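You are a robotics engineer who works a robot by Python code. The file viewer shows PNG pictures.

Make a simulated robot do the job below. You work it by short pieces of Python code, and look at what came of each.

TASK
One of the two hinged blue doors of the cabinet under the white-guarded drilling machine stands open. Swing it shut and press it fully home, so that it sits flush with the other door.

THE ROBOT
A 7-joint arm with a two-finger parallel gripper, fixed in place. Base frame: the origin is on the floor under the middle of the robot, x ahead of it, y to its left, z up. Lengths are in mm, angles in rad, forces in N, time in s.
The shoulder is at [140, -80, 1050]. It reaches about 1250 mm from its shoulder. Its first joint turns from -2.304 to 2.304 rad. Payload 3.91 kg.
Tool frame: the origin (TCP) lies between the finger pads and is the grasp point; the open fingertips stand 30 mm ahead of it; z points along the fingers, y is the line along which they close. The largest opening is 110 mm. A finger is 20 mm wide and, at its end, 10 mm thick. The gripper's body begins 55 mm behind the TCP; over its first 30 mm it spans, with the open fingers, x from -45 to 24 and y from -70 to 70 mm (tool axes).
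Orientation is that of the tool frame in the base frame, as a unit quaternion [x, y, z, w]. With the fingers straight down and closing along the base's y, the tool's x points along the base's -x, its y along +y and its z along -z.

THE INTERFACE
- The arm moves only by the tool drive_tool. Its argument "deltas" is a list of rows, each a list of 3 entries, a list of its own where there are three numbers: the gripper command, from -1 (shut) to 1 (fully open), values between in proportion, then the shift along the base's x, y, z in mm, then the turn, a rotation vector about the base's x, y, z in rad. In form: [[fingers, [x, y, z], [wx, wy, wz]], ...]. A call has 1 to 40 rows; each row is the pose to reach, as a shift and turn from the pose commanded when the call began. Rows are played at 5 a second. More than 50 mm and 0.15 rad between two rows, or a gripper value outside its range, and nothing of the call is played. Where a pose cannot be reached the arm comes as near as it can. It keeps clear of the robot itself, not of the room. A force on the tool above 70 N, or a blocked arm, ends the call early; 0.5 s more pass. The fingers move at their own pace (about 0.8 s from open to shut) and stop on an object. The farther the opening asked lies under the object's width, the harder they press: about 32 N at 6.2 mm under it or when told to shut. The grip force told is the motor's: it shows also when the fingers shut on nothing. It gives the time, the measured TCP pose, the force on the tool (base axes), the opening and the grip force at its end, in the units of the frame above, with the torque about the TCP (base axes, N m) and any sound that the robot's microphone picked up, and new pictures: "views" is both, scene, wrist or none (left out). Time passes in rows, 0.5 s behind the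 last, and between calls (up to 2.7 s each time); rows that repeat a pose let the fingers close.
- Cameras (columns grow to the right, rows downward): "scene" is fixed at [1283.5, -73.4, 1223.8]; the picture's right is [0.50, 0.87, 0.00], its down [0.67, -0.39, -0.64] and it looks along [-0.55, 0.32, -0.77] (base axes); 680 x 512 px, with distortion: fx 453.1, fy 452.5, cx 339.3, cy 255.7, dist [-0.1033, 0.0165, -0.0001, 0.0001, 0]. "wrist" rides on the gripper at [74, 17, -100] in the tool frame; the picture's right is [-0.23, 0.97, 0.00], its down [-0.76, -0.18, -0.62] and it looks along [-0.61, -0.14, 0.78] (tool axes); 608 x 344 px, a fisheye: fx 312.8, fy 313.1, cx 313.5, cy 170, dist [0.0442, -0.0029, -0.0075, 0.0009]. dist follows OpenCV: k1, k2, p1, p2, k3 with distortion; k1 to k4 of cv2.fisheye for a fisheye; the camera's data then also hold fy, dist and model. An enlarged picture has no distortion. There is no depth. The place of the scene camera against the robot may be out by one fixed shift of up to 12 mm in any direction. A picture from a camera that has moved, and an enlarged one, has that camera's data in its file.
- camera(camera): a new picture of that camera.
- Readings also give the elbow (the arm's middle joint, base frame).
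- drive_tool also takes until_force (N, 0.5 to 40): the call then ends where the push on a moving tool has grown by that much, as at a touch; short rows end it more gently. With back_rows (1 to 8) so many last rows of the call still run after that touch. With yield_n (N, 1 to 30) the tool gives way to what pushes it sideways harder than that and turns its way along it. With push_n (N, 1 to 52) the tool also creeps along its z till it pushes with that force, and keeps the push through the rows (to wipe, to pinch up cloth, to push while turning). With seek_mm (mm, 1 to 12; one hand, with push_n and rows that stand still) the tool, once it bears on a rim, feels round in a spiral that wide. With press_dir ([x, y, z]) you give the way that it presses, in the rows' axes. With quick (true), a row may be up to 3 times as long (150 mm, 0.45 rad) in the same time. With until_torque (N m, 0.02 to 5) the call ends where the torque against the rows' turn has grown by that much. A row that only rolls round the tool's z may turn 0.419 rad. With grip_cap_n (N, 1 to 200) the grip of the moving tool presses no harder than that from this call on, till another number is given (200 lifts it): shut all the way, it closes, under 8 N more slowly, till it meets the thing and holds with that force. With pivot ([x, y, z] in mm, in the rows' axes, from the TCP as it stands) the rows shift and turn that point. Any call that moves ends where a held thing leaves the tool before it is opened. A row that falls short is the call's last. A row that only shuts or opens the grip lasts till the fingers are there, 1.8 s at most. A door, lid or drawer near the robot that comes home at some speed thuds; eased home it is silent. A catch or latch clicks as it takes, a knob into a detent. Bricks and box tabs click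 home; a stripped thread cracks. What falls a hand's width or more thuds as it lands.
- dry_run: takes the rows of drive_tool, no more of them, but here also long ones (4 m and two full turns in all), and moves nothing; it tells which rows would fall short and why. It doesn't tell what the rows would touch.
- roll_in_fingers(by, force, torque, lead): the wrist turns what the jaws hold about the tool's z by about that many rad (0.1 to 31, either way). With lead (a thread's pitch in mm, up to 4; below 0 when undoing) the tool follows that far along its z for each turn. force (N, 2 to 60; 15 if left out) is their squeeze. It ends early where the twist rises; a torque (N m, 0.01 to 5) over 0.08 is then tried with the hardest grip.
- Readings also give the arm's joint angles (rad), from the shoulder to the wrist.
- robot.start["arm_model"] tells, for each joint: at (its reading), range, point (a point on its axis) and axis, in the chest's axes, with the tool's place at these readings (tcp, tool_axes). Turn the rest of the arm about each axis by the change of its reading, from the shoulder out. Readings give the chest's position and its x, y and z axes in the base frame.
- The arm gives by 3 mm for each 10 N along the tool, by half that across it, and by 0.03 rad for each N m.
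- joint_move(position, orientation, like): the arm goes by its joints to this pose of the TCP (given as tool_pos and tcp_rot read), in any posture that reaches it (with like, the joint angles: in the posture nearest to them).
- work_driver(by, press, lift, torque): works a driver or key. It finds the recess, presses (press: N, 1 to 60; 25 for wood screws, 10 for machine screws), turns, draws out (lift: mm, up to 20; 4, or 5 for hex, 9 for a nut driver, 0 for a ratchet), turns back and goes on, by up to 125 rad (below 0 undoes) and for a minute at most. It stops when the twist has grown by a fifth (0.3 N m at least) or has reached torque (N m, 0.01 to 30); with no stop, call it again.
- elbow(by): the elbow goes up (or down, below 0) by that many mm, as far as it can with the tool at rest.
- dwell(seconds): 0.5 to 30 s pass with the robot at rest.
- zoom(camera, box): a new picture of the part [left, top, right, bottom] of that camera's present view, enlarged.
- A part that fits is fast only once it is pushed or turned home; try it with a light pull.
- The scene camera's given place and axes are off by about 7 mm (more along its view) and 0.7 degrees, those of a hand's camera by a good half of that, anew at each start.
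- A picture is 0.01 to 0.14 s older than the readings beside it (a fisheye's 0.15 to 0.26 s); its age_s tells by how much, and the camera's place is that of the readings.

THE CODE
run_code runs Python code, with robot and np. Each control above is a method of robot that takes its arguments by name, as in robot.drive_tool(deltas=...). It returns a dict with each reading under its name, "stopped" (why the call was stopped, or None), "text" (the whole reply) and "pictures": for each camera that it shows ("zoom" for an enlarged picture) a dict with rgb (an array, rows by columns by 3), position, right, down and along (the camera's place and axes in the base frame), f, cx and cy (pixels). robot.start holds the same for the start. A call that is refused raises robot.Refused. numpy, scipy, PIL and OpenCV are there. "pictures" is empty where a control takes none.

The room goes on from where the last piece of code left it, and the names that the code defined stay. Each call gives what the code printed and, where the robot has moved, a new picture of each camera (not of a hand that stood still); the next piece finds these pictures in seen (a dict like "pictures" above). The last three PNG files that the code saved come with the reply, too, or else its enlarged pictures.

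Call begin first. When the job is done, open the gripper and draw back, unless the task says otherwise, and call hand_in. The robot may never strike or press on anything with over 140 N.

Request:
begin()

```text
The code runs in /workdir/runs/start0.
clock: 0.0
tool_pos: [579.6, 243.4, 663.8]
tcp_rot: [-0.001, 1.0, 0.0, -0.001]
ft_force: [0.4, -0.2, -0.6]
moment: [-0.02, 0.03, -0.03]
width: 110.0
gripper_force: 0.0
joint angles: [-0.642, 0.881, -0.009, 2.147, 0.056, 0.113, 0.581]
elbow: [495.8, 187.4, 1359.5]
chest position: [139.5, 0.0, 1050.3]
chest axes: [[1.0, 0.0, -0.0001], [0.0, 1.0, 0.0], [0.0001, 0.0, 1.0]]
at 0 s; pictures: scene, wrist
```

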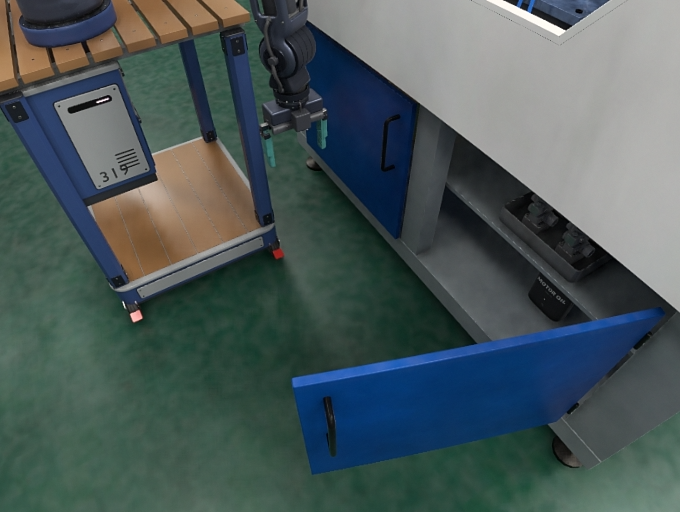

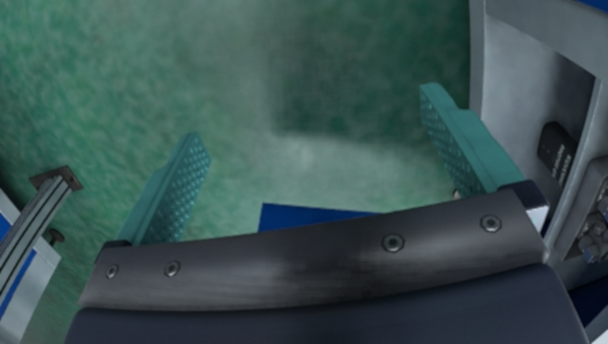

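```python
print(robot.start.keys())
for k,v in robot.start.items():
    if k!='pictures': print(k,v)
for k,p in robot.start['pictures'].items():
    print(k,{a:b for a,b in p.items() if a!='rgb'})
z1=robot.zoom(camera='scene',box=[270,290,680,512])
z2=robot.zoom(camera='scene',box=[280,0,560,280])
print({a:b for a,b in z1['pictures']['zoom'].items() if a!='rgb'}, z1['pictures']['zoom']['rgb'].shape)
print({a:b for a,b in z2['pictures']['zoom'].items() if a!='rgb'}, z2['pictures']['zoom']['rgb'].shape)
```

```text
dict_keys(['stopped', 'text', 'clock', 'tool_pos', 'tcp_rot', 'ft_force', 'moment', 'width', 'gripper_force', 'joint angles', 'elbow', 'chest position', 'chest axes', 'pictures', 'arm_model'])
stopped None
text clock: 0.0
tool_pos: [579.6, 243.4, 663.8]
tcp_rot: [-0.001, 1.0, 0.0, -0.001]
ft_force: [0.4, -0.2, -0.6]
moment: [-0.02, 0.03, -0.03]
width: 110.0
gripper_force: 0.0
joint angles: [-0.642, 0.881, -0.009, 2.147, 0.056, 0.113, 0.581]
elbow: [495.8, 187.4, 1359.5]
chest position: [139.5, 0.0, 1050.3]
chest axes: [[1.0, 0.0, -0.0001], [0.0, 1.0, 0.0], [0.0001, 0.0, 1.0]]
clock 0.0
tool_pos [579.6, 243.4, 663.8]
tcp_rot [-0.001, 1.0, 0.0, -0.001]
ft_force [0.4, -0.2, -0.6]
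moment [-0.02, 0.03, -0.03]
width 110.0
gripper_force 0.0
joint angles [-0.642, 0.881, -0.009, 2.147, 0.056, 0.113, 0.581]
elbow [495.8, 187.4, 1359.5]
chest position [139.5, 0.0, 1050.3]
chest axes [[1.0, 0.0, -0.0001], [0.0, 1.0, 0.0], [0.0001, 0.0, 1.0]]
arm_model {'at': [-0.64211, 0.88122, -0.0082, 2.14728, 0.05655, 0.11327, 0.5805], 'range': [[-2.25147, 2.25147], [-1.46608, 2.05949], [-2.56563, 2.56563], [0.03491, 2.56563], [-2.86234, 2.86234], [-2.00713, 2.00713], [-3.00197, 3.00197]], 'point': [[-0.1, -80.0, -169.8], [-0.1, -80.0, 0.2], [100.2, -5.1, 103.4], [357.0, 186.5, 309.9], [407.6, 222.8, 156.2], [439.7, 243.8, -181.1], [439.7, 243.8, -251.1]], 'axis': [[0.0001, 0.0, -1.0], [-0.5988, 0.8009, 0.0], [0.6178, 0.462, 0.6363], [-0.5946, 0.804, -0.0064], [0.0945, 0.062, -0.9936], [-0.5485, 0.8361, 0.0], [0.0, 0.0, -1.0]], 'slides': [False, False, False, False, False, False, False], 'tcp': [439.7, 243.8, -386.1], 'tool_axes': [[-1.0, -0.0001, 0.0], [-0.0001, 1.0, 0.0], [0.0, 0.0, -1.0]]}
scene {'position': array([1283.5,  -73.4, 1223.8]), 'right': array([0.5009, 0.8655, 0.    ]), 'down': array([ 0.6672, -0.3862, -0.637 ]), 'along': array([-0.5513,  0.3191, -0.7709]), 'f': 453.1, 'cx': 339.3, 'cy': 255.7, 'fy': 452.5, 'dist': array([-1.033e-01,  1.650e-02, -1.000e-04,  1.000e-04,  0.000e+00]), 'model': 'radial', 'age_s': 0.051}
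wrist {'position': array([507. , 260.8, 764.4]), 'right': array([2.279e-01, 9.737e-01, 2.000e-04]), 'down': array([ 0.7615, -0.1783,  0.6232]), 'along': array([ 0.6068, -0.1419, -0.782 ]), 'f': 312.8, 'cx': 313.5, 'cy': 170.0, 'fy': 313.1, 'dist': array([ 0.0442, -0.0029, -0.0075,  0.0009]), 'model': 'fisheye', 'age_s': 0.214}
{'position': array([1283.5,  -73.4, 1223.8]), 'right': array([0.5009, 0.8655, 0.    ]), 'down': array([ 0.6672, -0.3862, -0.637 ]), 'along': array([-0.5513,  0.3191, -0.7709]), 'f': 689.1, 'cx': 109.4, 'cy': 81.3, 'age_s': 0.051} (513, 680, 3)
{'position': array([1283.5,  -73.4, 1223.8]), 'right': array([0.5009, 0.8655, 0.    ]), 'down': array([ 0.6672, -0.3862, -0.637 ]), 'along': array([-0.5513,  0.3191, -0.7709]), 'f': 783.7, 'cx': 190.4, 'cy': 470.0, 'age_s': 0.051} (513, 680, 3)
at 0 s; pictures: 002_zoom.png, 003_zoom.png
```

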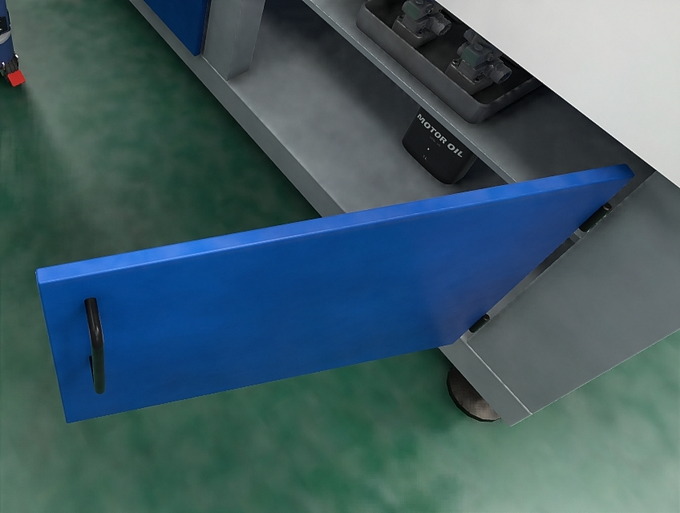

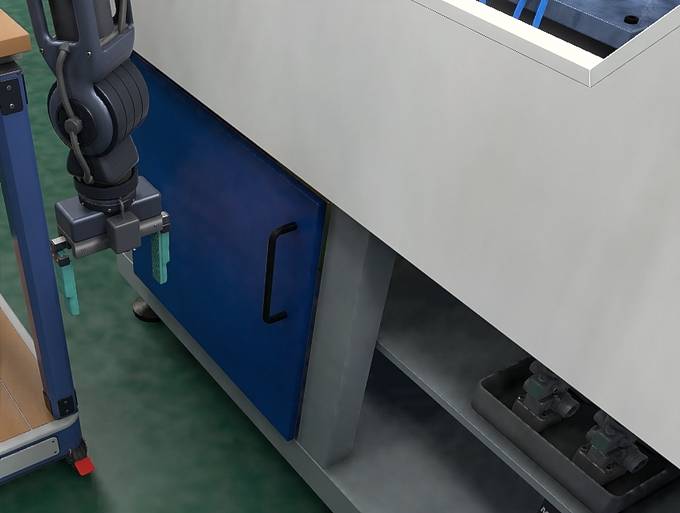

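```python
import cv2
from PIL import Image
from scipy.spatial.transform import Rotation as R
def ray(p,u,v):
    fx=p['f'];fy=p.get('fy',fx)
    K=np.array([[fx,0,p['cx']],[0,fy,p['cy']],[0,0,1.]])
    pt=np.array([[[u,v]]],float)
    m=p.get('model')
    if m=='fisheye': x,y=cv2.fisheye.undistortPoints(pt,K,np.array(p['dist'],float))[0,0]
    elif m=='radial': x,y=cv2.undistortPointsIter(pt,K,np.array(p['dist'],float),None,None,(3,100,1e-9))[0,0]
    else: x,y=(u-p['cx'])/fx,(v-p['cy'])/fy
    d=x*np.array(p['right'])+y*np.array(p['down'])+np.array(p['along'])
    return np.array(p['position'],float),d/np.linalg.norm(d)
def proj(p,P):
    P=np.atleast_2d(P).astype(float)-p['position']
    c=np.stack([P@p['right'],P@p['down'],P@p['along']],1)
    fx=p['f'];fy=p.get('fy',fx)
    K=np.array([[fx,0,p['cx']],[0,fy,p['cy']],[0,0,1.]])
    m=p.get('model')
    if m=='fisheye': return cv2.fisheye.projectPoints(c[None],np.zeros(3),np.zeros(3),K,np.array(p['dist'],float))[0].reshape(-1,2)
    return cv2.projectPoints(c,np.zeros(3),np.zeros(3),K,np.array(p['dist'],float) if m else np.zeros(5))[0].reshape(-1,2)
def tri(*rs):
    A=np.zeros((3,3));b=np.zeros(3)
    for o,d in rs:
        M=np.eye(3)-np.outer(d,d);A+=M;b+=M@o
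    P=np.linalg.solve(A,b)
    return P,[np.linalg.norm(np.cross(P-o,d)) for o,d in rs]
def onp(r,ax,val):
    o,d=r;return o+d*(val-o[ax])/d[ax]
np.set_printoptions(precision=1,suppress=True)
S=robot.start['pictures']['scene'];W=robot.start['pictures']['wrist']
Z1=z1['pictures']['zoom'];Z2=z2['pictures']['zoom']
print(tri(ray(Z1,36,270),ray(W,263,203)))
for z in (550,600,650,700):
    print(z,[onp(ray(Z1,*q),2,z) for q in [(36,270),(38,283),(625,164),(634,176)]], onp(ray(Z2,324,205),2,z))
for z in (100,130,160,200):
    print(z,[onp(ray(Z1,*q),2,z) for q in [(67,422),(452,344),(512,425)]], [onp(ray(Z2,*q),2,z) for q in [(289,441),(134,273)]])
print(onp(ray(Z1,475,395),2,5))
Image.fromarray(W['rgb']).resize((1216,688),Image.BICUBIC).save('w.png')
Image.fromarray(S['rgb']).resize((1360,1024),Image.BICUBIC).save('s.png')
```

```text
(array([892.8,  54.4, 334.5]), [np.float64(15.132253368811815), np.float64(15.132253368811764)])
550 [array([982.7,  13. , 550. ]), array([996.4,   8.5, 550. ]), array([1206.8,  658.4,  550. ]), array([1222.1,  652.6,  550. ])] [444.7 651.  550. ]
600 [array([1005.1,    6.5,  600. ]), array([1017.7,    2.4,  600. ]), array([1212.5,  604.1,  600. ]), array([1226.6,  598.7,  600. ])] [507.  597.3 600. ]
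650 [array([1027.4,    0.1,  650. ]), array([1039. ,   -3.6,  650. ]), array([1218.2,  549.8,  650. ]), array([1231.2,  544.8,  650. ])] [569.2 543.5 650. ]
700 [array([1049.7,   -6.3,  700. ]), array([1060.3,   -9.7,  700. ]), array([1223.9,  495.5,  700. ]), array([1235.7,  491. ,  700. ])] [631.5 489.7 700. ]
100 [array([1022.4,    4.1,  100. ]), array([1230.4,  594.2,  100. ]), array([1360. ,  579.2,  100. ])] [array([512.1, 591.7, 100. ]), array([-105.8,  577.7,  100. ])]
130 [array([1029.4,    2.1,  130. ]), array([1231.8,  576.3,  130. ]), array([1358. ,  561.7,  130. ])] [array([532.7, 573.9, 130. ]), array([-68.7, 560.4, 130. ])]
160 [array([1036.4,   -0. ,  160. ]), array([1233.2,  558.5,  160. ]), array([1355.9,  544.3,  160. ])] [array([553.3, 556.2, 160. ]), array([-31.6, 543. , 160. ])]
200 [array([1045.7,   -2.8,  200. ]), array([1235.1,  534.7,  200. ]), array([1353.2,  521.1,  200. ])] [array([580.8, 532.5, 200. ]), array([ 17.8, 519.8, 200. ])]
[1304.4  618.8    5. ]
at 0 s; pictures: w.png, s.png
```

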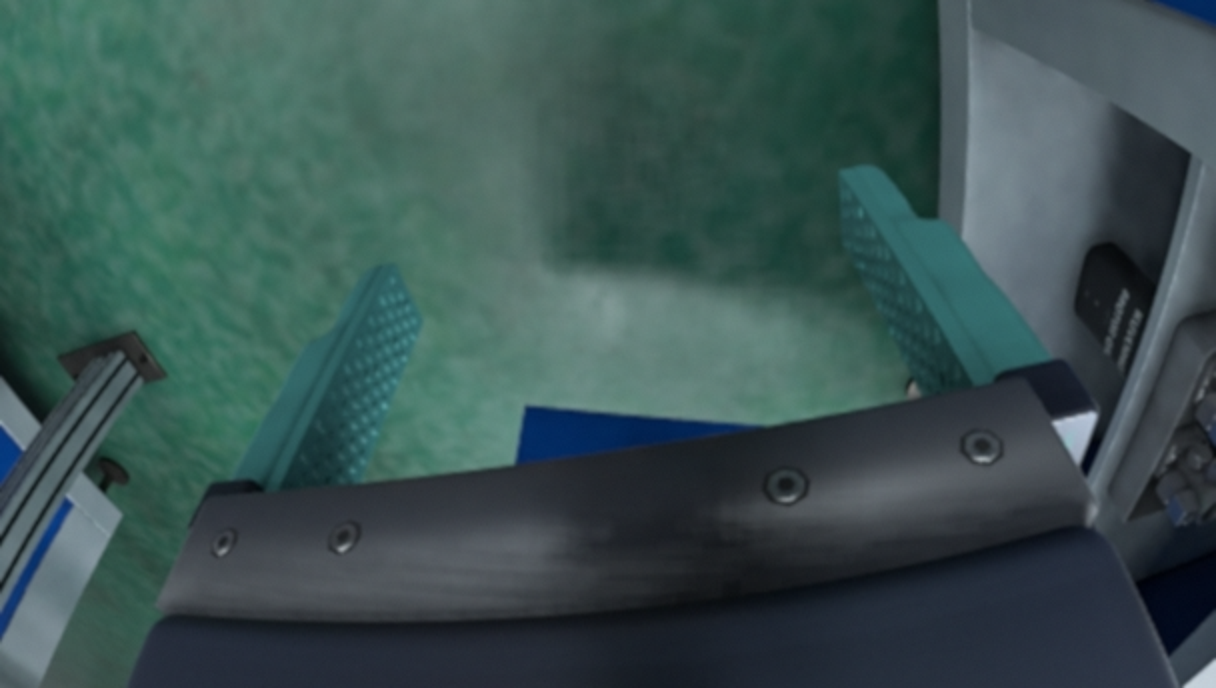

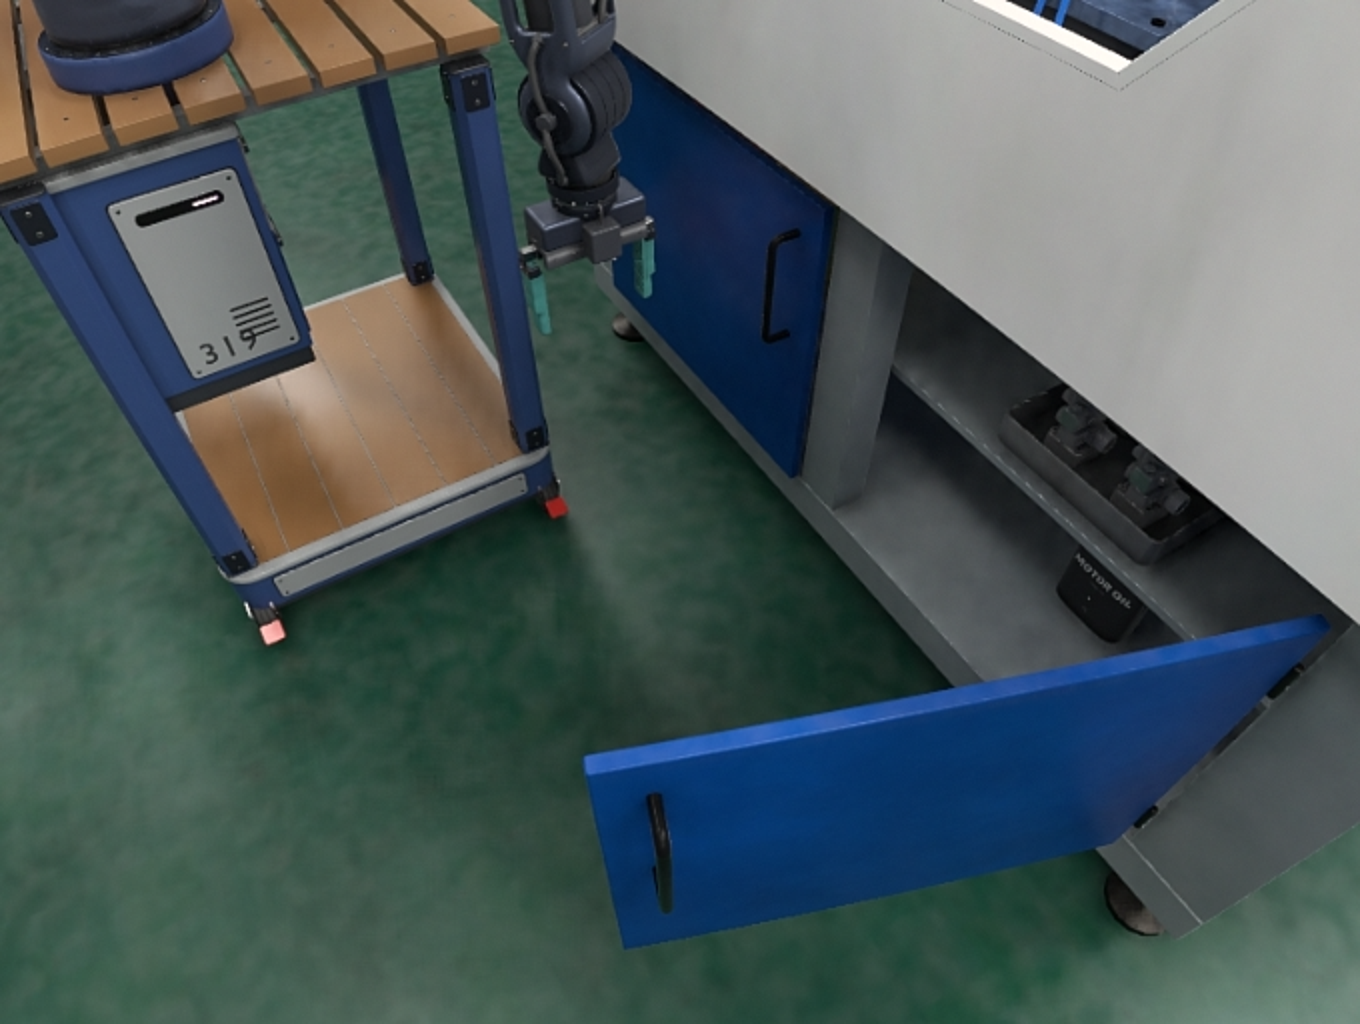

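```python
print(tri(ray(Z1,67,422),ray(W,263,203)))
last=robot.start
def pose():
    return np.array(last['tool_pos'],float),R.from_quat(last['tcp_rot'])
def rows_to(wps,g,step=35,astep=0.1):
    p0,r0=pose();rows=[];pp,rp=p0,r0
    for p,r in wps:
        p=np.array(p,float); r=rp if r is None else r
        dr=(r*rp.inv()).as_rotvec()
        n=max(1,int(np.ceil(max(np.linalg.norm(p-pp)/step,np.linalg.norm(dr)/astep))))
        for i in range(1,n+1):
            pi=pp+(p-pp)*i/n; ri=R.from_rotvec(dr*i/n)*rp
            rows.append([g,(pi-p0).tolist(),(ri*r0.inv()).as_rotvec().tolist()])
        pp,rp=p,r
    return rows
def go(wps,g=-1,step=35,astep=0.1,hold=0,show=True,**kw):
    global last
    rows=rows_to(wps,g,step,astep); rows+= [rows[-1]]*hold
    assert len(rows)<=40,len(rows)
    last=robot.drive_tool(deltas=rows,**kw)
    if show: print(last['text'])
    return last
r=go([([600,230,780],None),([850,150,900],None)],g=1,hold=2,views='both')
W1=r['pictures']['wrist']
Image.fromarray(W1['rgb']).resize((1216,688),Image.BICUBIC).save('w.png')
```

```text
(array([1040.5,   -1.3,  177.8]), [np.float64(0.06585294846417548), np.float64(0.06585294846424362)])
clock: 3.2
tool_pos: [850.2, 149.2, 900.6]
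tcp_rot: [-0.001, 1.0, 0.0, -0.001]
ft_force: [0.3, 0.1, 0.8]
mean force: [0.66, 0.05, 0.35]
moment: [0.02, -0.01, 0.01]
width: 110.0
gripper_force: 0.0
joint angles: [-0.323, 0.682, -0.012, 1.714, 0.012, 0.747, 0.304]
elbow: [498.4, 40.6, 1440.2]
joints allow a turn about the tool's z of: [3.491, -4.014]
chest position: [139.5, 0.0, 1050.3]
chest axes: [[1.0, 0.0, -0.0001], [0.0, 1.0, 0.0], [0.0001, 0.0, 1.0]]
at 3 s; pictures: scene, wrist, w.png
```

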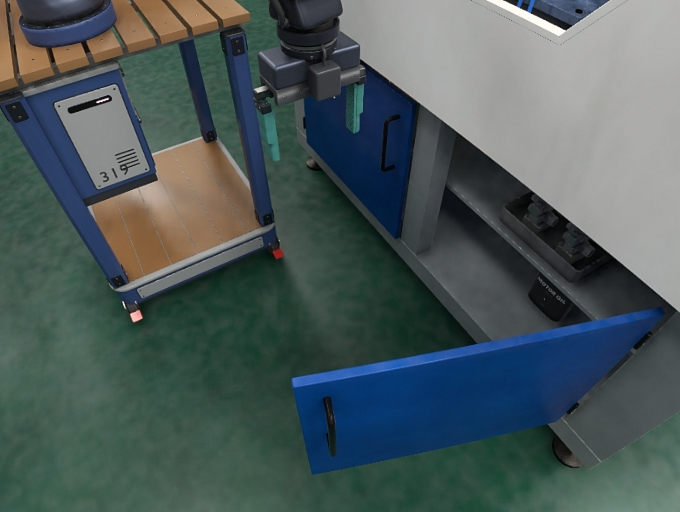

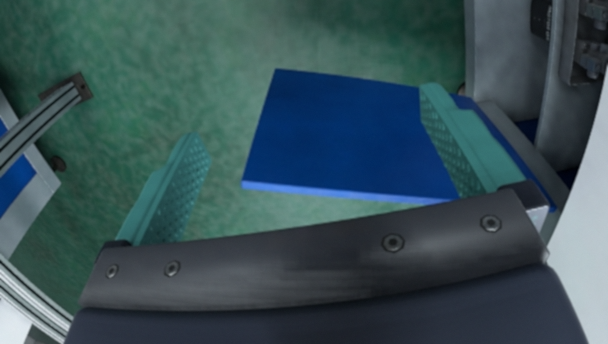

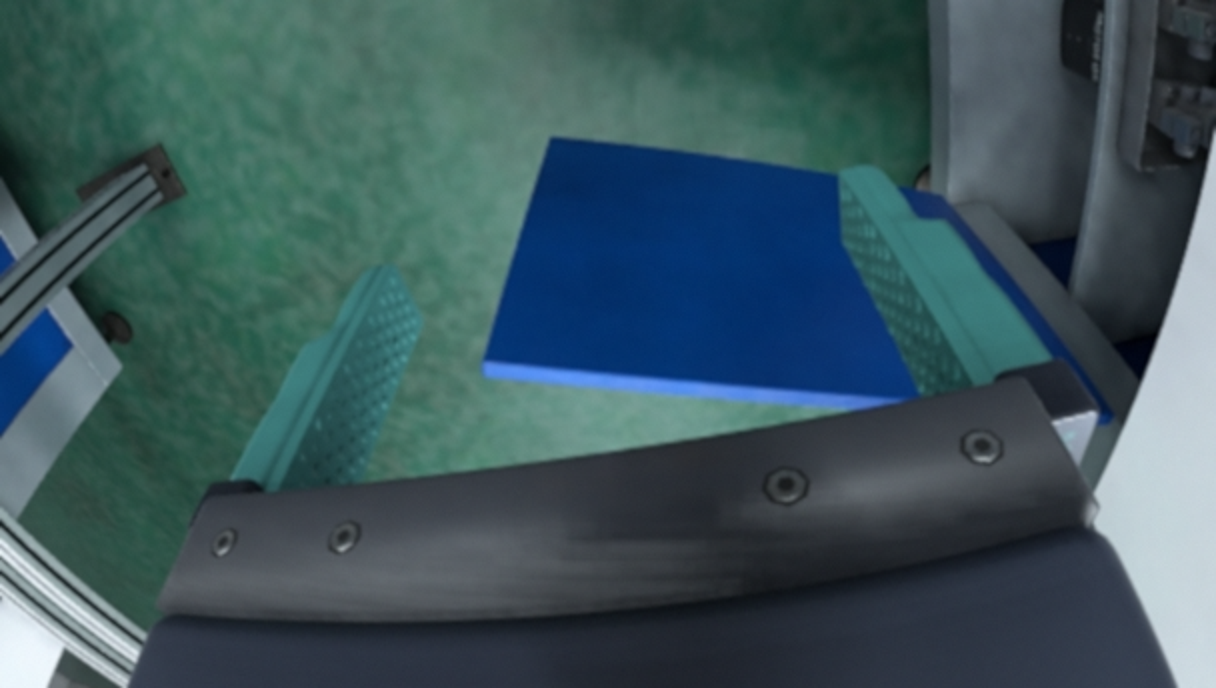

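```python
print('top inner',tri(ray(Z1,36,270),ray(W1,242,180.5)))
print('top outer',tri(ray(Z1,38,283),ray(W1,241.5,188)))
print('bot',tri(ray(Z1,67,422),ray(W1,276,68.5),ray(W,263,203)))
print('hinge top',tri(ray(Z1,625,164),ray(W1,556,208)))
# white lower edge: planes from two cameras
def plane(p,a,b):
    o,d1=ray(p,*a);_,d2=ray(p,*b);n=np.cross(d1,d2);return o,n/np.linalg.norm(n)
o,n=plane(S,(418,104),(675,311))
for q in [(607,68),(585,150),(569,196),(550,245)]:
    oo,d=ray(W1,*q);print(oo+d*((o-oo)@n)/(d@n))
for y in (520,535,545):
    print(y,[onp(ray(Z2,*q),1,y) for q in [(324,205),(289,441),(591,85)]])
print([onp(ray(Z2,*q),1,500) for q in [(274,233),(267,321)]])
print(onp(ray(W1,75,88),2,0),onp(ray(W,60,180),2,0))
```

```text
top inner (array([1033.2,    0.6,  660.7]), [np.float64(2.0475184614611712), np.float64(2.047518461461279)])
top outer (array([1045.2,   -3.9,  662.8]), [np.float64(1.4431618885407056), np.float64(1.4431618885407889)])
bot (array([1041.3,   -0.6,  177.9]), [np.float64(1.0012429700985417), np.float64(2.1035214142599368), np.float64(1.1445418469390003)])
hinge top (array([1220.5,  528. ,  671. ]), [np.float64(0.685865176510401), np.float64(0.6858651765102617)])
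[ 759.2  127.4 1033.6]
[ 726.   105.6 1052.5]
[ 701.6   98.9 1058.1]
[ 709.1  121.3 1038.1]
520 [array([596.4, 520. , 671.9]), array([595.3, 520. , 221.1]), array([894.8, 520. , 938.1])]
535 [array([579.1, 535. , 657.9]), array([577.9, 535. , 195.8]), array([885. , 535. , 930.9])]
545 [array([567.5, 545. , 648.6]), array([566.3, 545. , 178.9]), array([878.5, 545. , 926.1])]
[array([524. , 500. , 596.1]), array([527.3, 500. , 442.9])]
[ 921.  -851.7    0. ] [ 917.5 -883.4    0. ]
at 3 s; pictures: none, as the robot has not moved
```

```python
F=np.array([1045,-4.]);H=np.array([1232,531.])
u=(F-H)/np.linalg.norm(F-H);th0=np.arctan2(-u[1],-u[0]);print(np.degrees(th0),np.linalg.norm(F-H))
def U(t): return np.array([-np.cos(t),-np.sin(t),0])
def N(t): return np.array([np.sin(t),-np.cos(t),0])
H3=np.array([*H,0])
def ondoor(r,t,off=0):
    o,d=r;P=o+d*((H3+off*N(t)-o)@N(t))/(d@N(t));return P,(P-H3)@U(t)
for q in [(90,302),(94,360),(67,422),(452,344),(634,176)]: print(ondoor(ray(Z1,*q),th0))
def D(t,r,off,z): return H3+r*U(t)+off*N(t)+[0,0,z]
Rd=R.from_quat([0,1,0,0])
A=D(th0,465,42,650);print(A)
wps=[(A+[-60,0,130],Rd),(A+[0,0,80],Rd),(A,Rd)]+[(D(t,465,12,650),Rd) for t in np.radians(np.arange(70,24,-5))]
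print(robot.dry_run(deltas=rows_to(wps,-1,step=45))['text'])
```

```text
70.73380912938414 566.7397992024206
(array([1058.9,   35.8,  601.3]), np.float64(524.5598086416982))
(array([1059.2,   36.6,  435.5]), np.float64(523.6977957600717))
(array([1045.5,   -2.7,  199.1]), np.float64(565.3755218171375))
(array([1234.8,  538.9,  192.9]), np.float64(-8.409820071512929))
(array([1232.3,  531.8,  662.1]), np.float64(-0.8413084909368451))
[1118.2   78.2  650. ]
every row is in reach
at 3 s; pictures: scene, wrist
```

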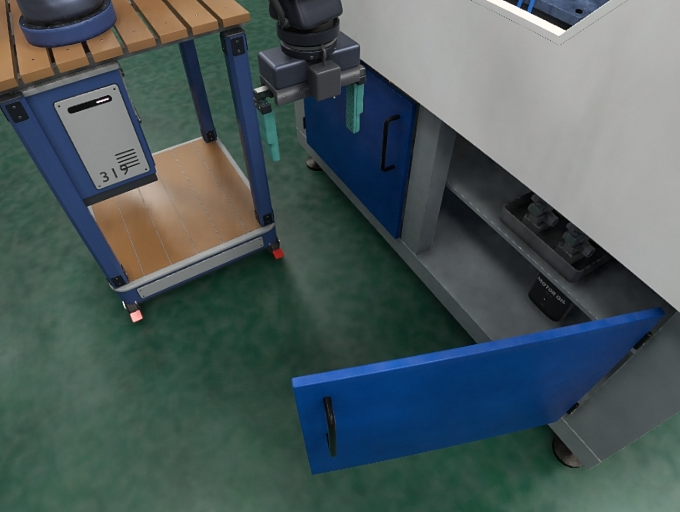

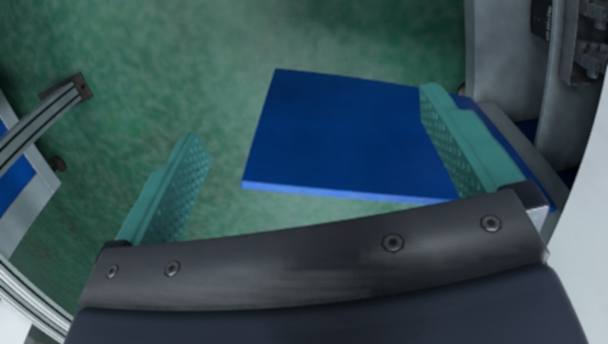

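```python
r=go([(A+[-60,0,140],Rd),(A+[0,0,80],Rd)],g=-1,step=28,hold=2,views='both')
W2=r['pictures']['wrist']
Image.fromarray(W2['rgb']).resize((1216,688),Image.BICUBIC).save('w.png')
print(proj(W2,[D(th0,567,0,662),D(th0,465,0,662),D(th0,300,0,662)])*2)
```

```text
clock: 6.4
tool_pos: [1119.3, 79.0, 728.9]
tcp_rot: [-0.001, 1.0, 0.001, -0.001]
ft_force: [0.2, -0.1, 0.4]
mean force: [0.6, -0.18, 0.74]
moment: [-0.04, 0.02, -0.01]
width: 0.0
gripper_force: 23.9
joint angles: [-0.164, 1.321, -0.005, 0.764, 0.009, 1.056, 0.157]
elbow: [666.7, 9.5, 1139.7]
joints allow a turn about the tool's z of: [3.142, -3.491]
chest position: [139.5, 0.0, 1050.3]
chest axes: [[1.0, 0.0, -0.0001], [0.0, 1.0, 0.0], [0.0001, 0.0, 1.0]]
[[ 271.4   25.4]
 [ 637.1   35.4]
 [1125.7  144.4]]
at 6 s; pictures: scene, wrist, w.png
```

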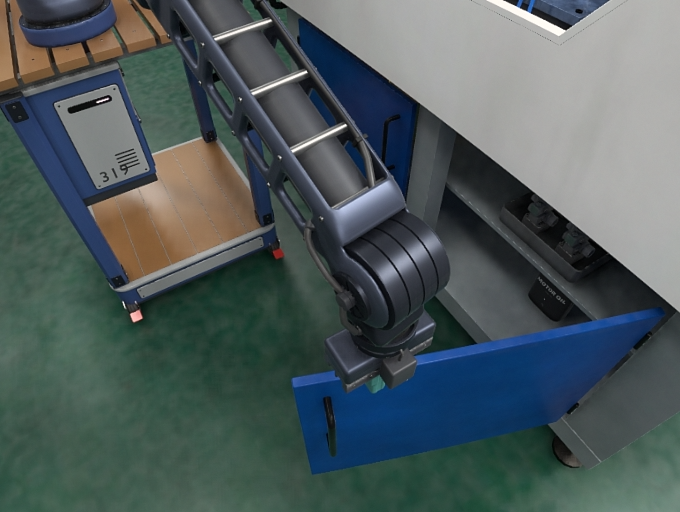

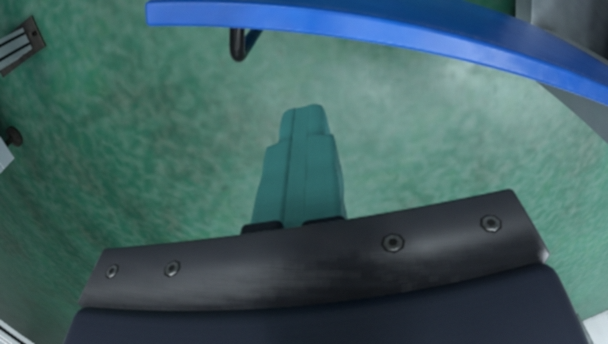

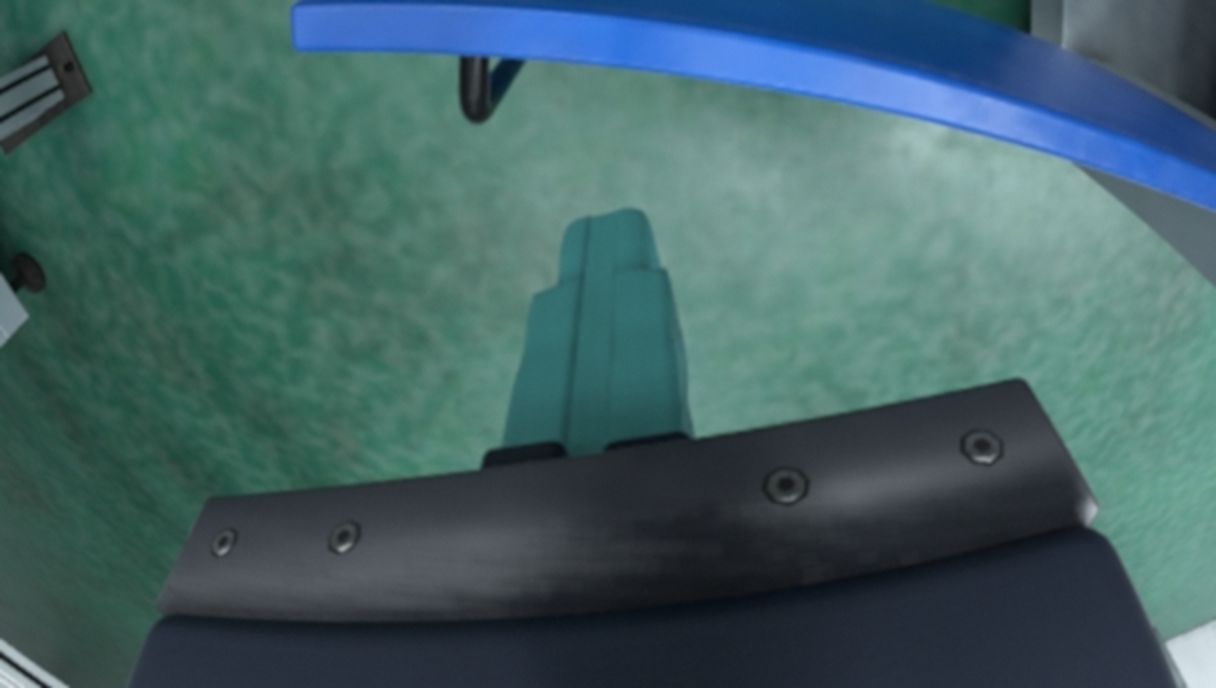

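```python
print('outer',tri(ray(W1,241.5,188),ray(W2,147,25)))
print('inner',tri(ray(W1,242,180.5),ray(W2,146,3)))
print('outer3',tri(ray(W1,241.5,188),ray(W2,147,25),ray(Z1,38,283)))
for q in [(147,25),(300,32),(450,59),(600,103)]:
    P=onp(ray(W2,*q),2,662);print(P,(P-H3)@N(th0),(P-H3)@U(th0))
r=go([(D(th0,465,46,655),Rd)],g=-1,step=20,until_force=6,views='both')
```

```text
outer (array([1054.7,   -7.7,  651.2]), [np.float64(0.7625963188796635), np.float64(0.7625963188796613)])
inner (array([1042.1,   -2.6,  650. ]), [np.float64(0.1654153394330891), np.float64(0.16541533943311698)])
outer3 (array([1048.8,   -3.5,  661.2]), [np.float64(1.3662539537517613), np.float64(5.8487761705882155), np.float64(4.910790760264666)])
[1054.1   -0.5  662. ] 7.464449076940287 560.4414480532737
[1083.9   80.8  662. ] 8.76415080703623 473.8435344631846
[1114.7  161.6  662. ] 11.161118848377372 387.36203408456504
[1162.6  294.8  662. ] 12.447599113338237 245.91447557989835
clock: 10.0
tool_pos: [1122.6, 76.2, 654.8]
tcp_rot: [-0.001, 1.0, 0.001, 0.0]
ft_force: [-0.5, 0.3, 0.0]
moment: [0.03, 0.0, 0.02]
width: 0.0
gripper_force: 24.2
joint angles: [-0.161, 1.44, -0.005, 0.668, 0.009, 1.031, 0.155]
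elbow: [675.1, 8.1, 1072.3]
joints allow a turn about the tool's z of: [2.967, -3.316]
chest position: [139.5, 0.0, 1050.3]
chest axes: [[1.0, 0.0, -0.0001], [0.0, 1.0, 0.0], [0.0001, 0.0, 1.0]]
at 10 s; pictures: scene, wrist
```

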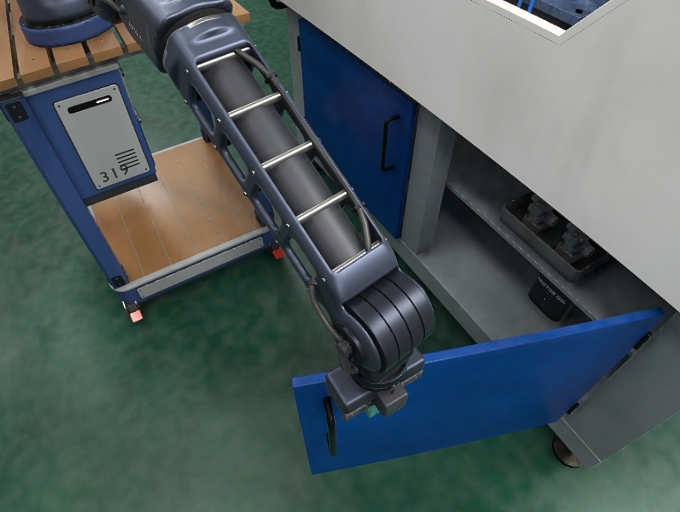

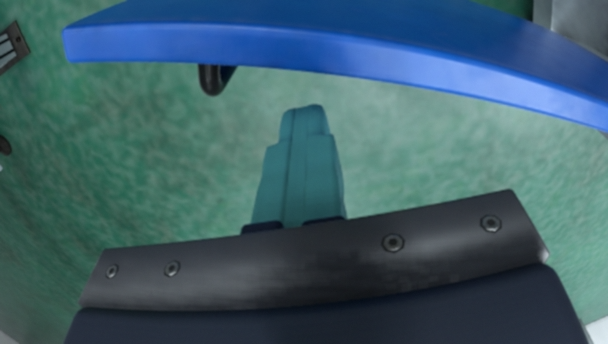

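```python
W3=r['pictures']['wrist']
print('outer',tri(ray(W1,241.5,188),ray(W2,147,25),ray(W3,67,61)))
print('inner',tri(ray(W1,242,180.5),ray(W2,146,3),ray(W3,63,29)))
wps=[(D(th0,465,44,643),Rd),(D(th0,465,20,643),Rd)]+[(D(t,465,20,643),Rd) for t in np.radians([68,66,64,62,60])]
r=go(wps,g=-1,step=9,until_force=20,views='both')
```

```text
outer (array([1053.1,   -6.6,  652.6]), [np.float64(1.1310488877088714), np.float64(1.5292441104156813), np.float64(1.7946201564360442)])
inner (array([1040.8,   -1.6,  651.5]), [np.float64(0.3974915079153603), np.float64(1.331297538463466), np.float64(1.4454333405376187)])
clock: 15.4
tool_pos: [1015.3, 120.5, 643.4]
tcp_rot: [0.005, 1.0, 0.0, 0.005]
ft_force: [-0.1, -0.3, -0.6]
moment: [-0.01, 0.03, -0.01]
width: 0.0
gripper_force: 24.2
joint angles: [-0.234, 1.236, -0.014, 1.164, 0.012, 0.735, 0.229]
elbow: [651.9, 41.7, 1185.3]
joints allow a turn about the tool's z of: [3.316, -3.665]
chest position: [139.5, 0.0, 1050.3]
chest axes: [[1.0, 0.0, -0.0001], [0.0, 1.0, 0.0], [0.0001, 0.0, 1.0]]
at 15 s; pictures: scene, wrist
```

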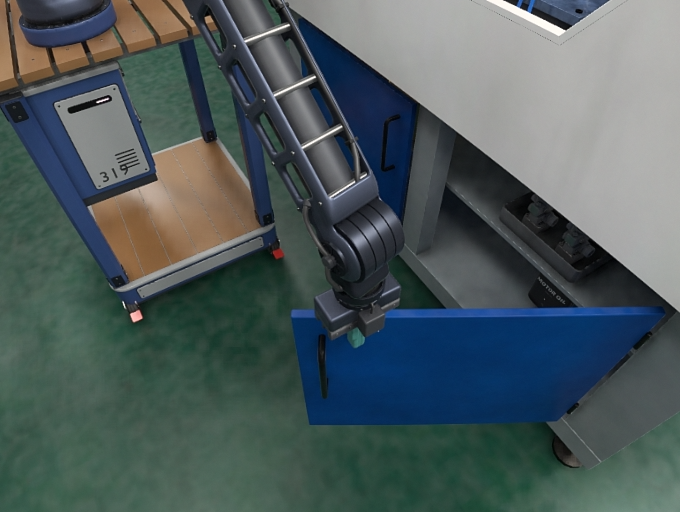

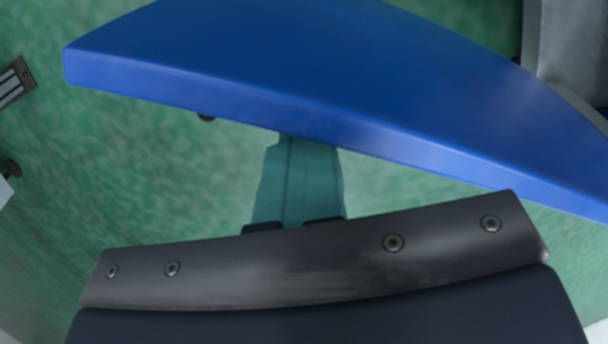

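```python
wps=[(D(t,465,20,643),Rd) for t in np.radians(np.arange(58,27,-2))]
r=go(wps,g=-1,step=20,until_force=15,views='both')
W4=r['pictures']['wrist']
```

```text
clock: 26.2
tool_pos: [831.0, 293.3, 642.1]
tcp_rot: [0.0, 1.0, -0.003, -0.002]
ft_force: [0.2, -0.5, -0.7]
moment: [-0.01, -0.02, -0.02]
width: 0.0
gripper_force: 24.7
joint angles: [-0.52, 1.093, -0.035, 1.531, 0.054, 0.524, 0.459]
elbow: [577.3, 167.5, 1260.8]
joints allow a turn about the tool's z of: [3.316, -4.189]
chest position: [139.5, 0.0, 1050.3]
chest axes: [[1.0, 0.0, -0.0001], [0.0, 1.0, 0.0], [0.0001, 0.0, 1.0]]
at 26 s; pictures: scene, wrist
```

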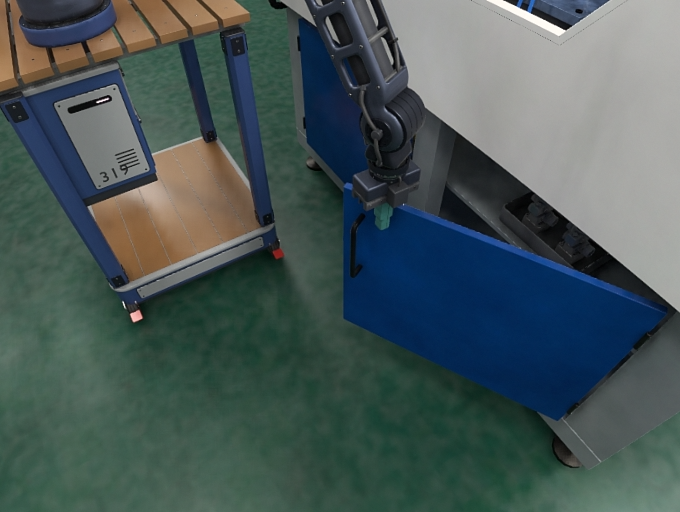

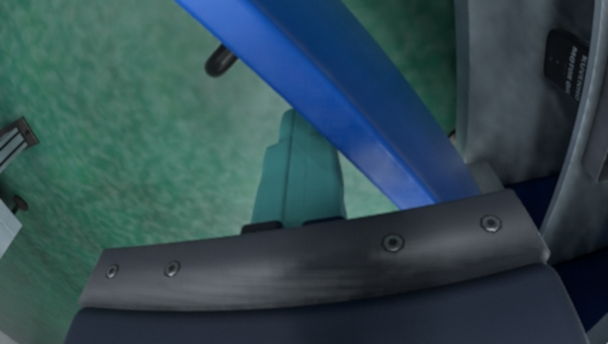

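```python
ez=np.array([0,0,1.])
def Rt(az,al):
    z=-np.sin(al)*N(az)-np.cos(al)*ez; x=np.cos(al)*N(az)-np.sin(al)*ez
    return R.from_matrix(np.stack([x,np.cross(z,x),z],1))
rad=np.radians
t=rad(28)
wps=[(D(t,460,70,650),Rd),(D(t,450,120,660),Rt(rad(10),0)),(D(t,450,110,580),Rt(rad(10),rad(70)))]
rows=rows_to(wps+[(D(0,450,25,570),Rt(0,rad(70)))],-1,step=40,astep=0.12)
print(len(rows),robot.dry_run(deltas=rows)['text'])
r=go(wps,g=-1,step=20,astep=0.1,hold=2,views='both')
```

```text
36 every row is in reach
clock: 33.9
tool_pos: [886.9, 222.6, 581.1]
tcp_rot: [0.631, -0.523, -0.438, -0.368]
ft_force: [-0.2, -0.2, -0.3]
mean force: [0.06, 0.13, 0.26]
moment: [0.02, -0.04, 0.05]
width: 0.0
gripper_force: 24.4
joint angles: [0.503, 1.873, 1.187, 1.297, -0.278, 0.784, -1.855]
elbow: [606.8, -289.4, 874.7]
joints allow a turn about the tool's z of: [5.585, -1.396]
chest position: [139.5, 0.0, 1050.3]
chest axes: [[1.0, 0.0, -0.0001], [0.0, 1.0, 0.0], [0.0001, 0.0, 1.0]]
at 34 s; pictures: scene, wrist
```

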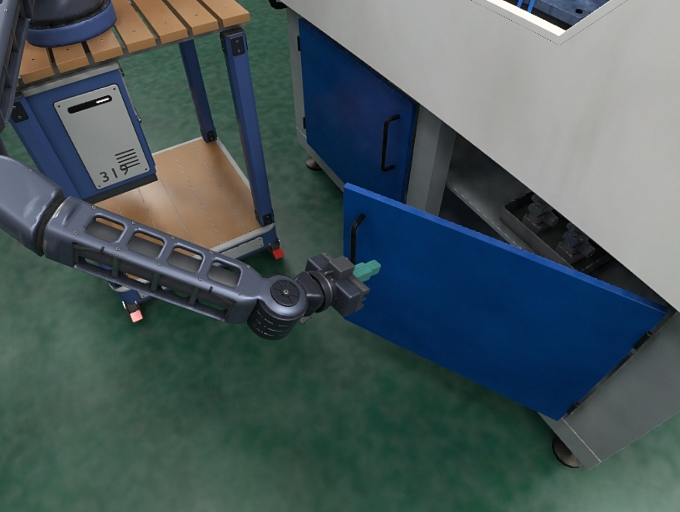

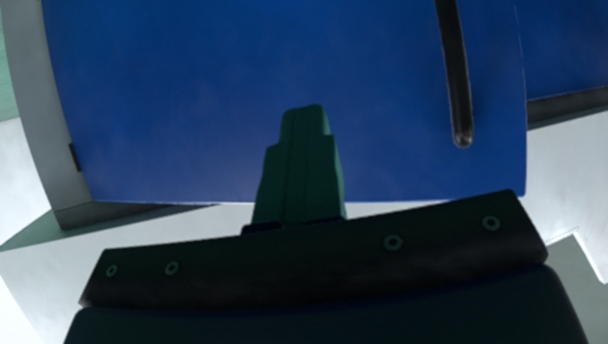

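```python
al=rad(70)
wps=[(D(rad(28),445,60,580),Rt(rad(24),al))]+[(D(rad(a),445,40,580),Rt(rad(min(a,24)),al)) for a in np.arange(28,6,-1.5)]
print(robot.dry_run(deltas=rows_to(wps,-1,step=15))['text'])
r=go(wps,g=-1,step=15,until_force=12,views='both')
W5=r['pictures']['wrist']
```

```text
every row is in reach
clock: 43.7
tool_pos: [794.9, 436.7, 579.8]
tcp_rot: [0.612, -0.544, -0.43, -0.38]
ft_force: [-0.5, -0.2, 0.5]
moment: [0.01, 0.01, 0.0]
width: 0.0
gripper_force: 24.3
joint angles: [0.271, 1.911, 1.21, 1.405, -0.274, 0.408, -1.754]
elbow: [634.4, -173.0, 853.9]
joints allow a turn about the tool's z of: [5.76, -1.571]
chest position: [139.5, 0.0, 1050.3]
chest axes: [[1.0, 0.0, -0.0001], [0.0, 1.0, 0.0], [0.0001, 0.0, 1.0]]
at 44 s; pictures: scene, wrist
```

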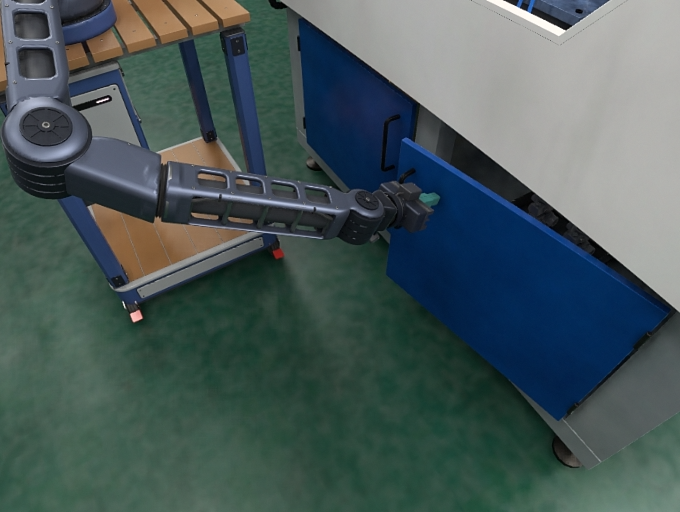

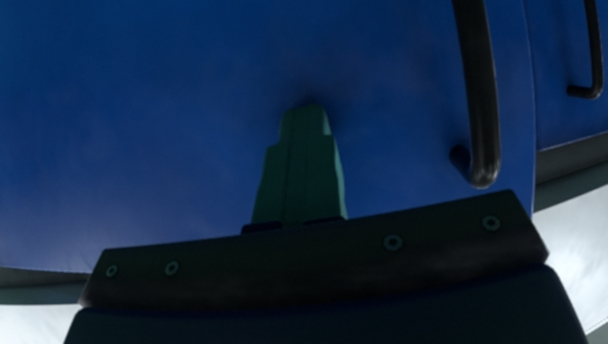

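```python
r=go([([789,470,580],Rt(rad(3),al)),([787,525,580],Rt(0,al))],g=-1,step=3,until_force=10,views='both')
z=robot.zoom(camera='scene',box=[350,70,500,260])
```

```text
clock: 50.6
tool_pos: [787.3, 521.2, 579.4]
tcp_rot: [-0.579, 0.58, 0.407, 0.404]
ft_force: [0.5, 0.3, -0.9]
moment: [0.04, 0.0, 0.03]
width: 0.0
gripper_force: 24.2
joint angles: [0.145, 1.936, 1.248, 1.367, -0.258, 0.22, -1.705]
elbow: [640.5, -108.4, 845.4]
joints allow a turn about the tool's z of: [5.76, -1.745]
chest position: [139.5, 0.0, 1050.3]
chest axes: [[1.0, 0.0, -0.0001], [0.0, 1.0, 0.0], [0.0001, 0.0, 1.0]]
heard: click
stopped in row 31: the force on the tool changed by as much as was asked; the commanded pose now lies on the row's line, as far along as the tool got
at 51 s; pictures: scene, wrist, 023_zoom.png
```

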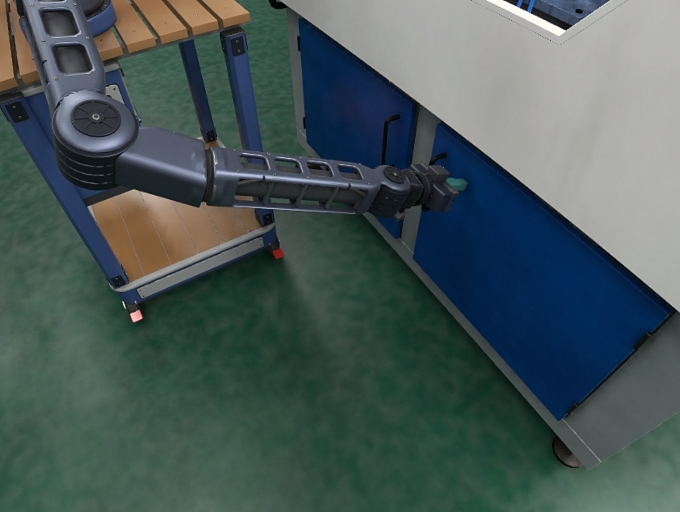

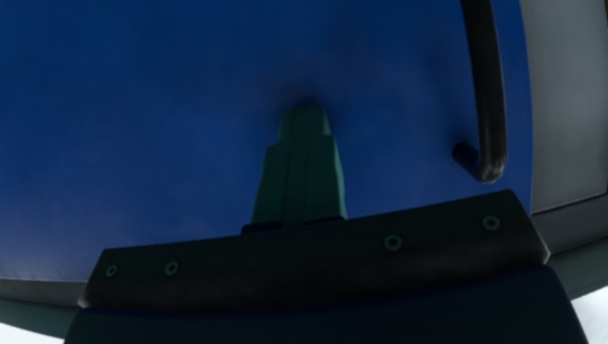

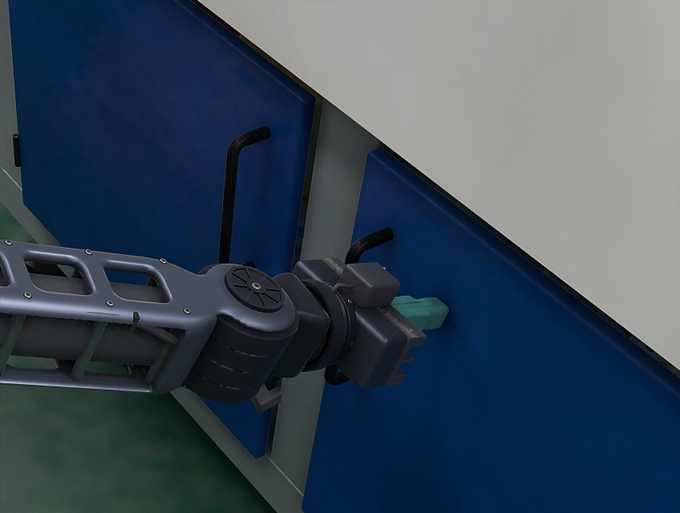

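```python
p,_=pose()
r=go([(p+[0,9,0],None)],g=-1,step=1,until_force=20,views='none')
last=robot.dwell(seconds=0.5);print(last['text'])
```

```text
clock: 53.0
tool_pos: [787.5, 521.2, 579.5]
tcp_rot: [-0.579, 0.58, 0.407, 0.404]
ft_force: [-0.3, -1.3, -0.6]
moment: [0.02, 0.04, 0.0]
width: 0.0
gripper_force: 24.0
joint angles: [0.145, 1.936, 1.248, 1.367, -0.26, 0.222, -1.703]
elbow: [640.5, -108.4, 845.4]
joints allow a turn about the tool's z of: [5.76, -1.745]
chest position: [139.5, 0.0, 1050.3]
chest axes: [[1.0, 0.0, -0.0001], [0.0, 1.0, 0.0], [0.0001, 0.0, 1.0]]
stopped in row 9: the force on the tool changed by as much as was asked; the commanded pose now lies on the row's line, as far along as the tool got
clock: 53.5
tool_pos: [787.1, 520.7, 579.1]
tcp_rot: [-0.579, 0.58, 0.407, 0.404]
ft_force: [-0.1, -0.5, 0.5]
mean force: [-0.42, -0.37, -0.23]
moment: [-0.03, 0.01, -0.02]
width: 0.0
gripper_force: 24.4
joint angles: [0.145, 1.934, 1.248, 1.368, -0.26, 0.22, -1.702]
elbow: [641.9, -108.9, 846.5]
chest position: [139.5, 0.0, 1050.3]
chest axes: [[1.0, 0.0, -0.0001], [0.0, 1.0, 0.0], [0.0001, 0.0, 1.0]]
at 53 s; pictures: scene, wrist
```

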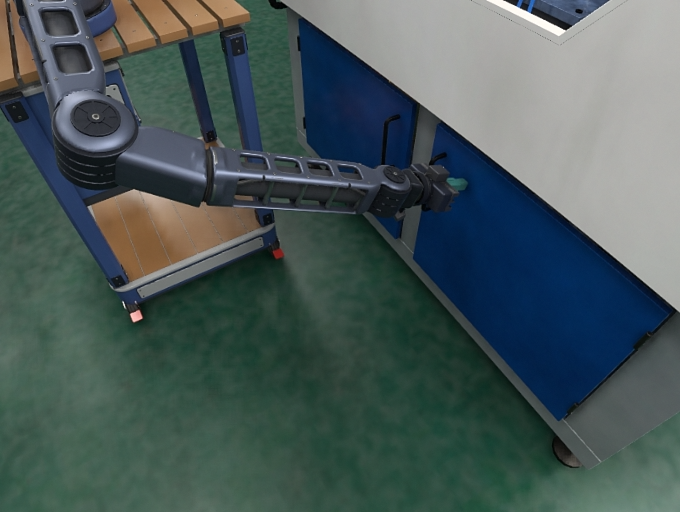

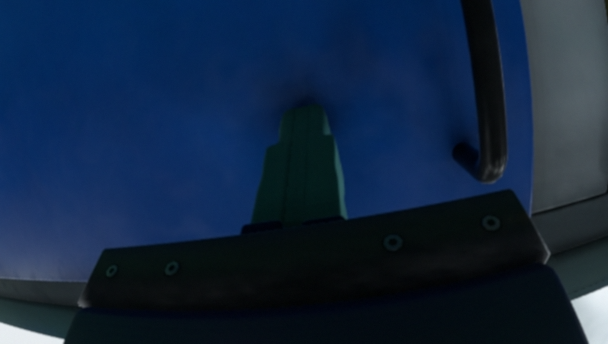

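```python
r=go([([787,440,580],None),([800,300,620],None)],g=-1,step=20,hold=2,views='both')
za=robot.zoom(camera='scene',box=[370,80,490,170])
zb=robot.zoom(camera='scene',box=[350,195,470,285])
zc=robot.zoom(camera='scene',box=[280,0,680,440])
```

```text
clock: 56.5
tool_pos: [799.8, 299.0, 620.7]
tcp_rot: [0.579, -0.579, -0.408, -0.403]
ft_force: [-0.7, 0.9, -0.2]
mean force: [-0.6, -0.3, 0.46]
moment: [0.01, 0.0, -0.02]
width: 0.0
gripper_force: 24.3
joint angles: [0.539, 1.841, 1.157, 1.641, -0.304, 0.33, -1.71]
elbow: [605.4, -308.9, 890.7]
joints allow a turn about the tool's z of: [5.934, -1.745]
chest position: [139.5, 0.0, 1050.3]
chest axes: [[1.0, 0.0, -0.0001], [0.0, 1.0, 0.0], [0.0001, 0.0, 1.0]]
at 57 s; pictures: scene, wrist, 029_zoom.png, 030_zoom.png, 031_zoom.png
```

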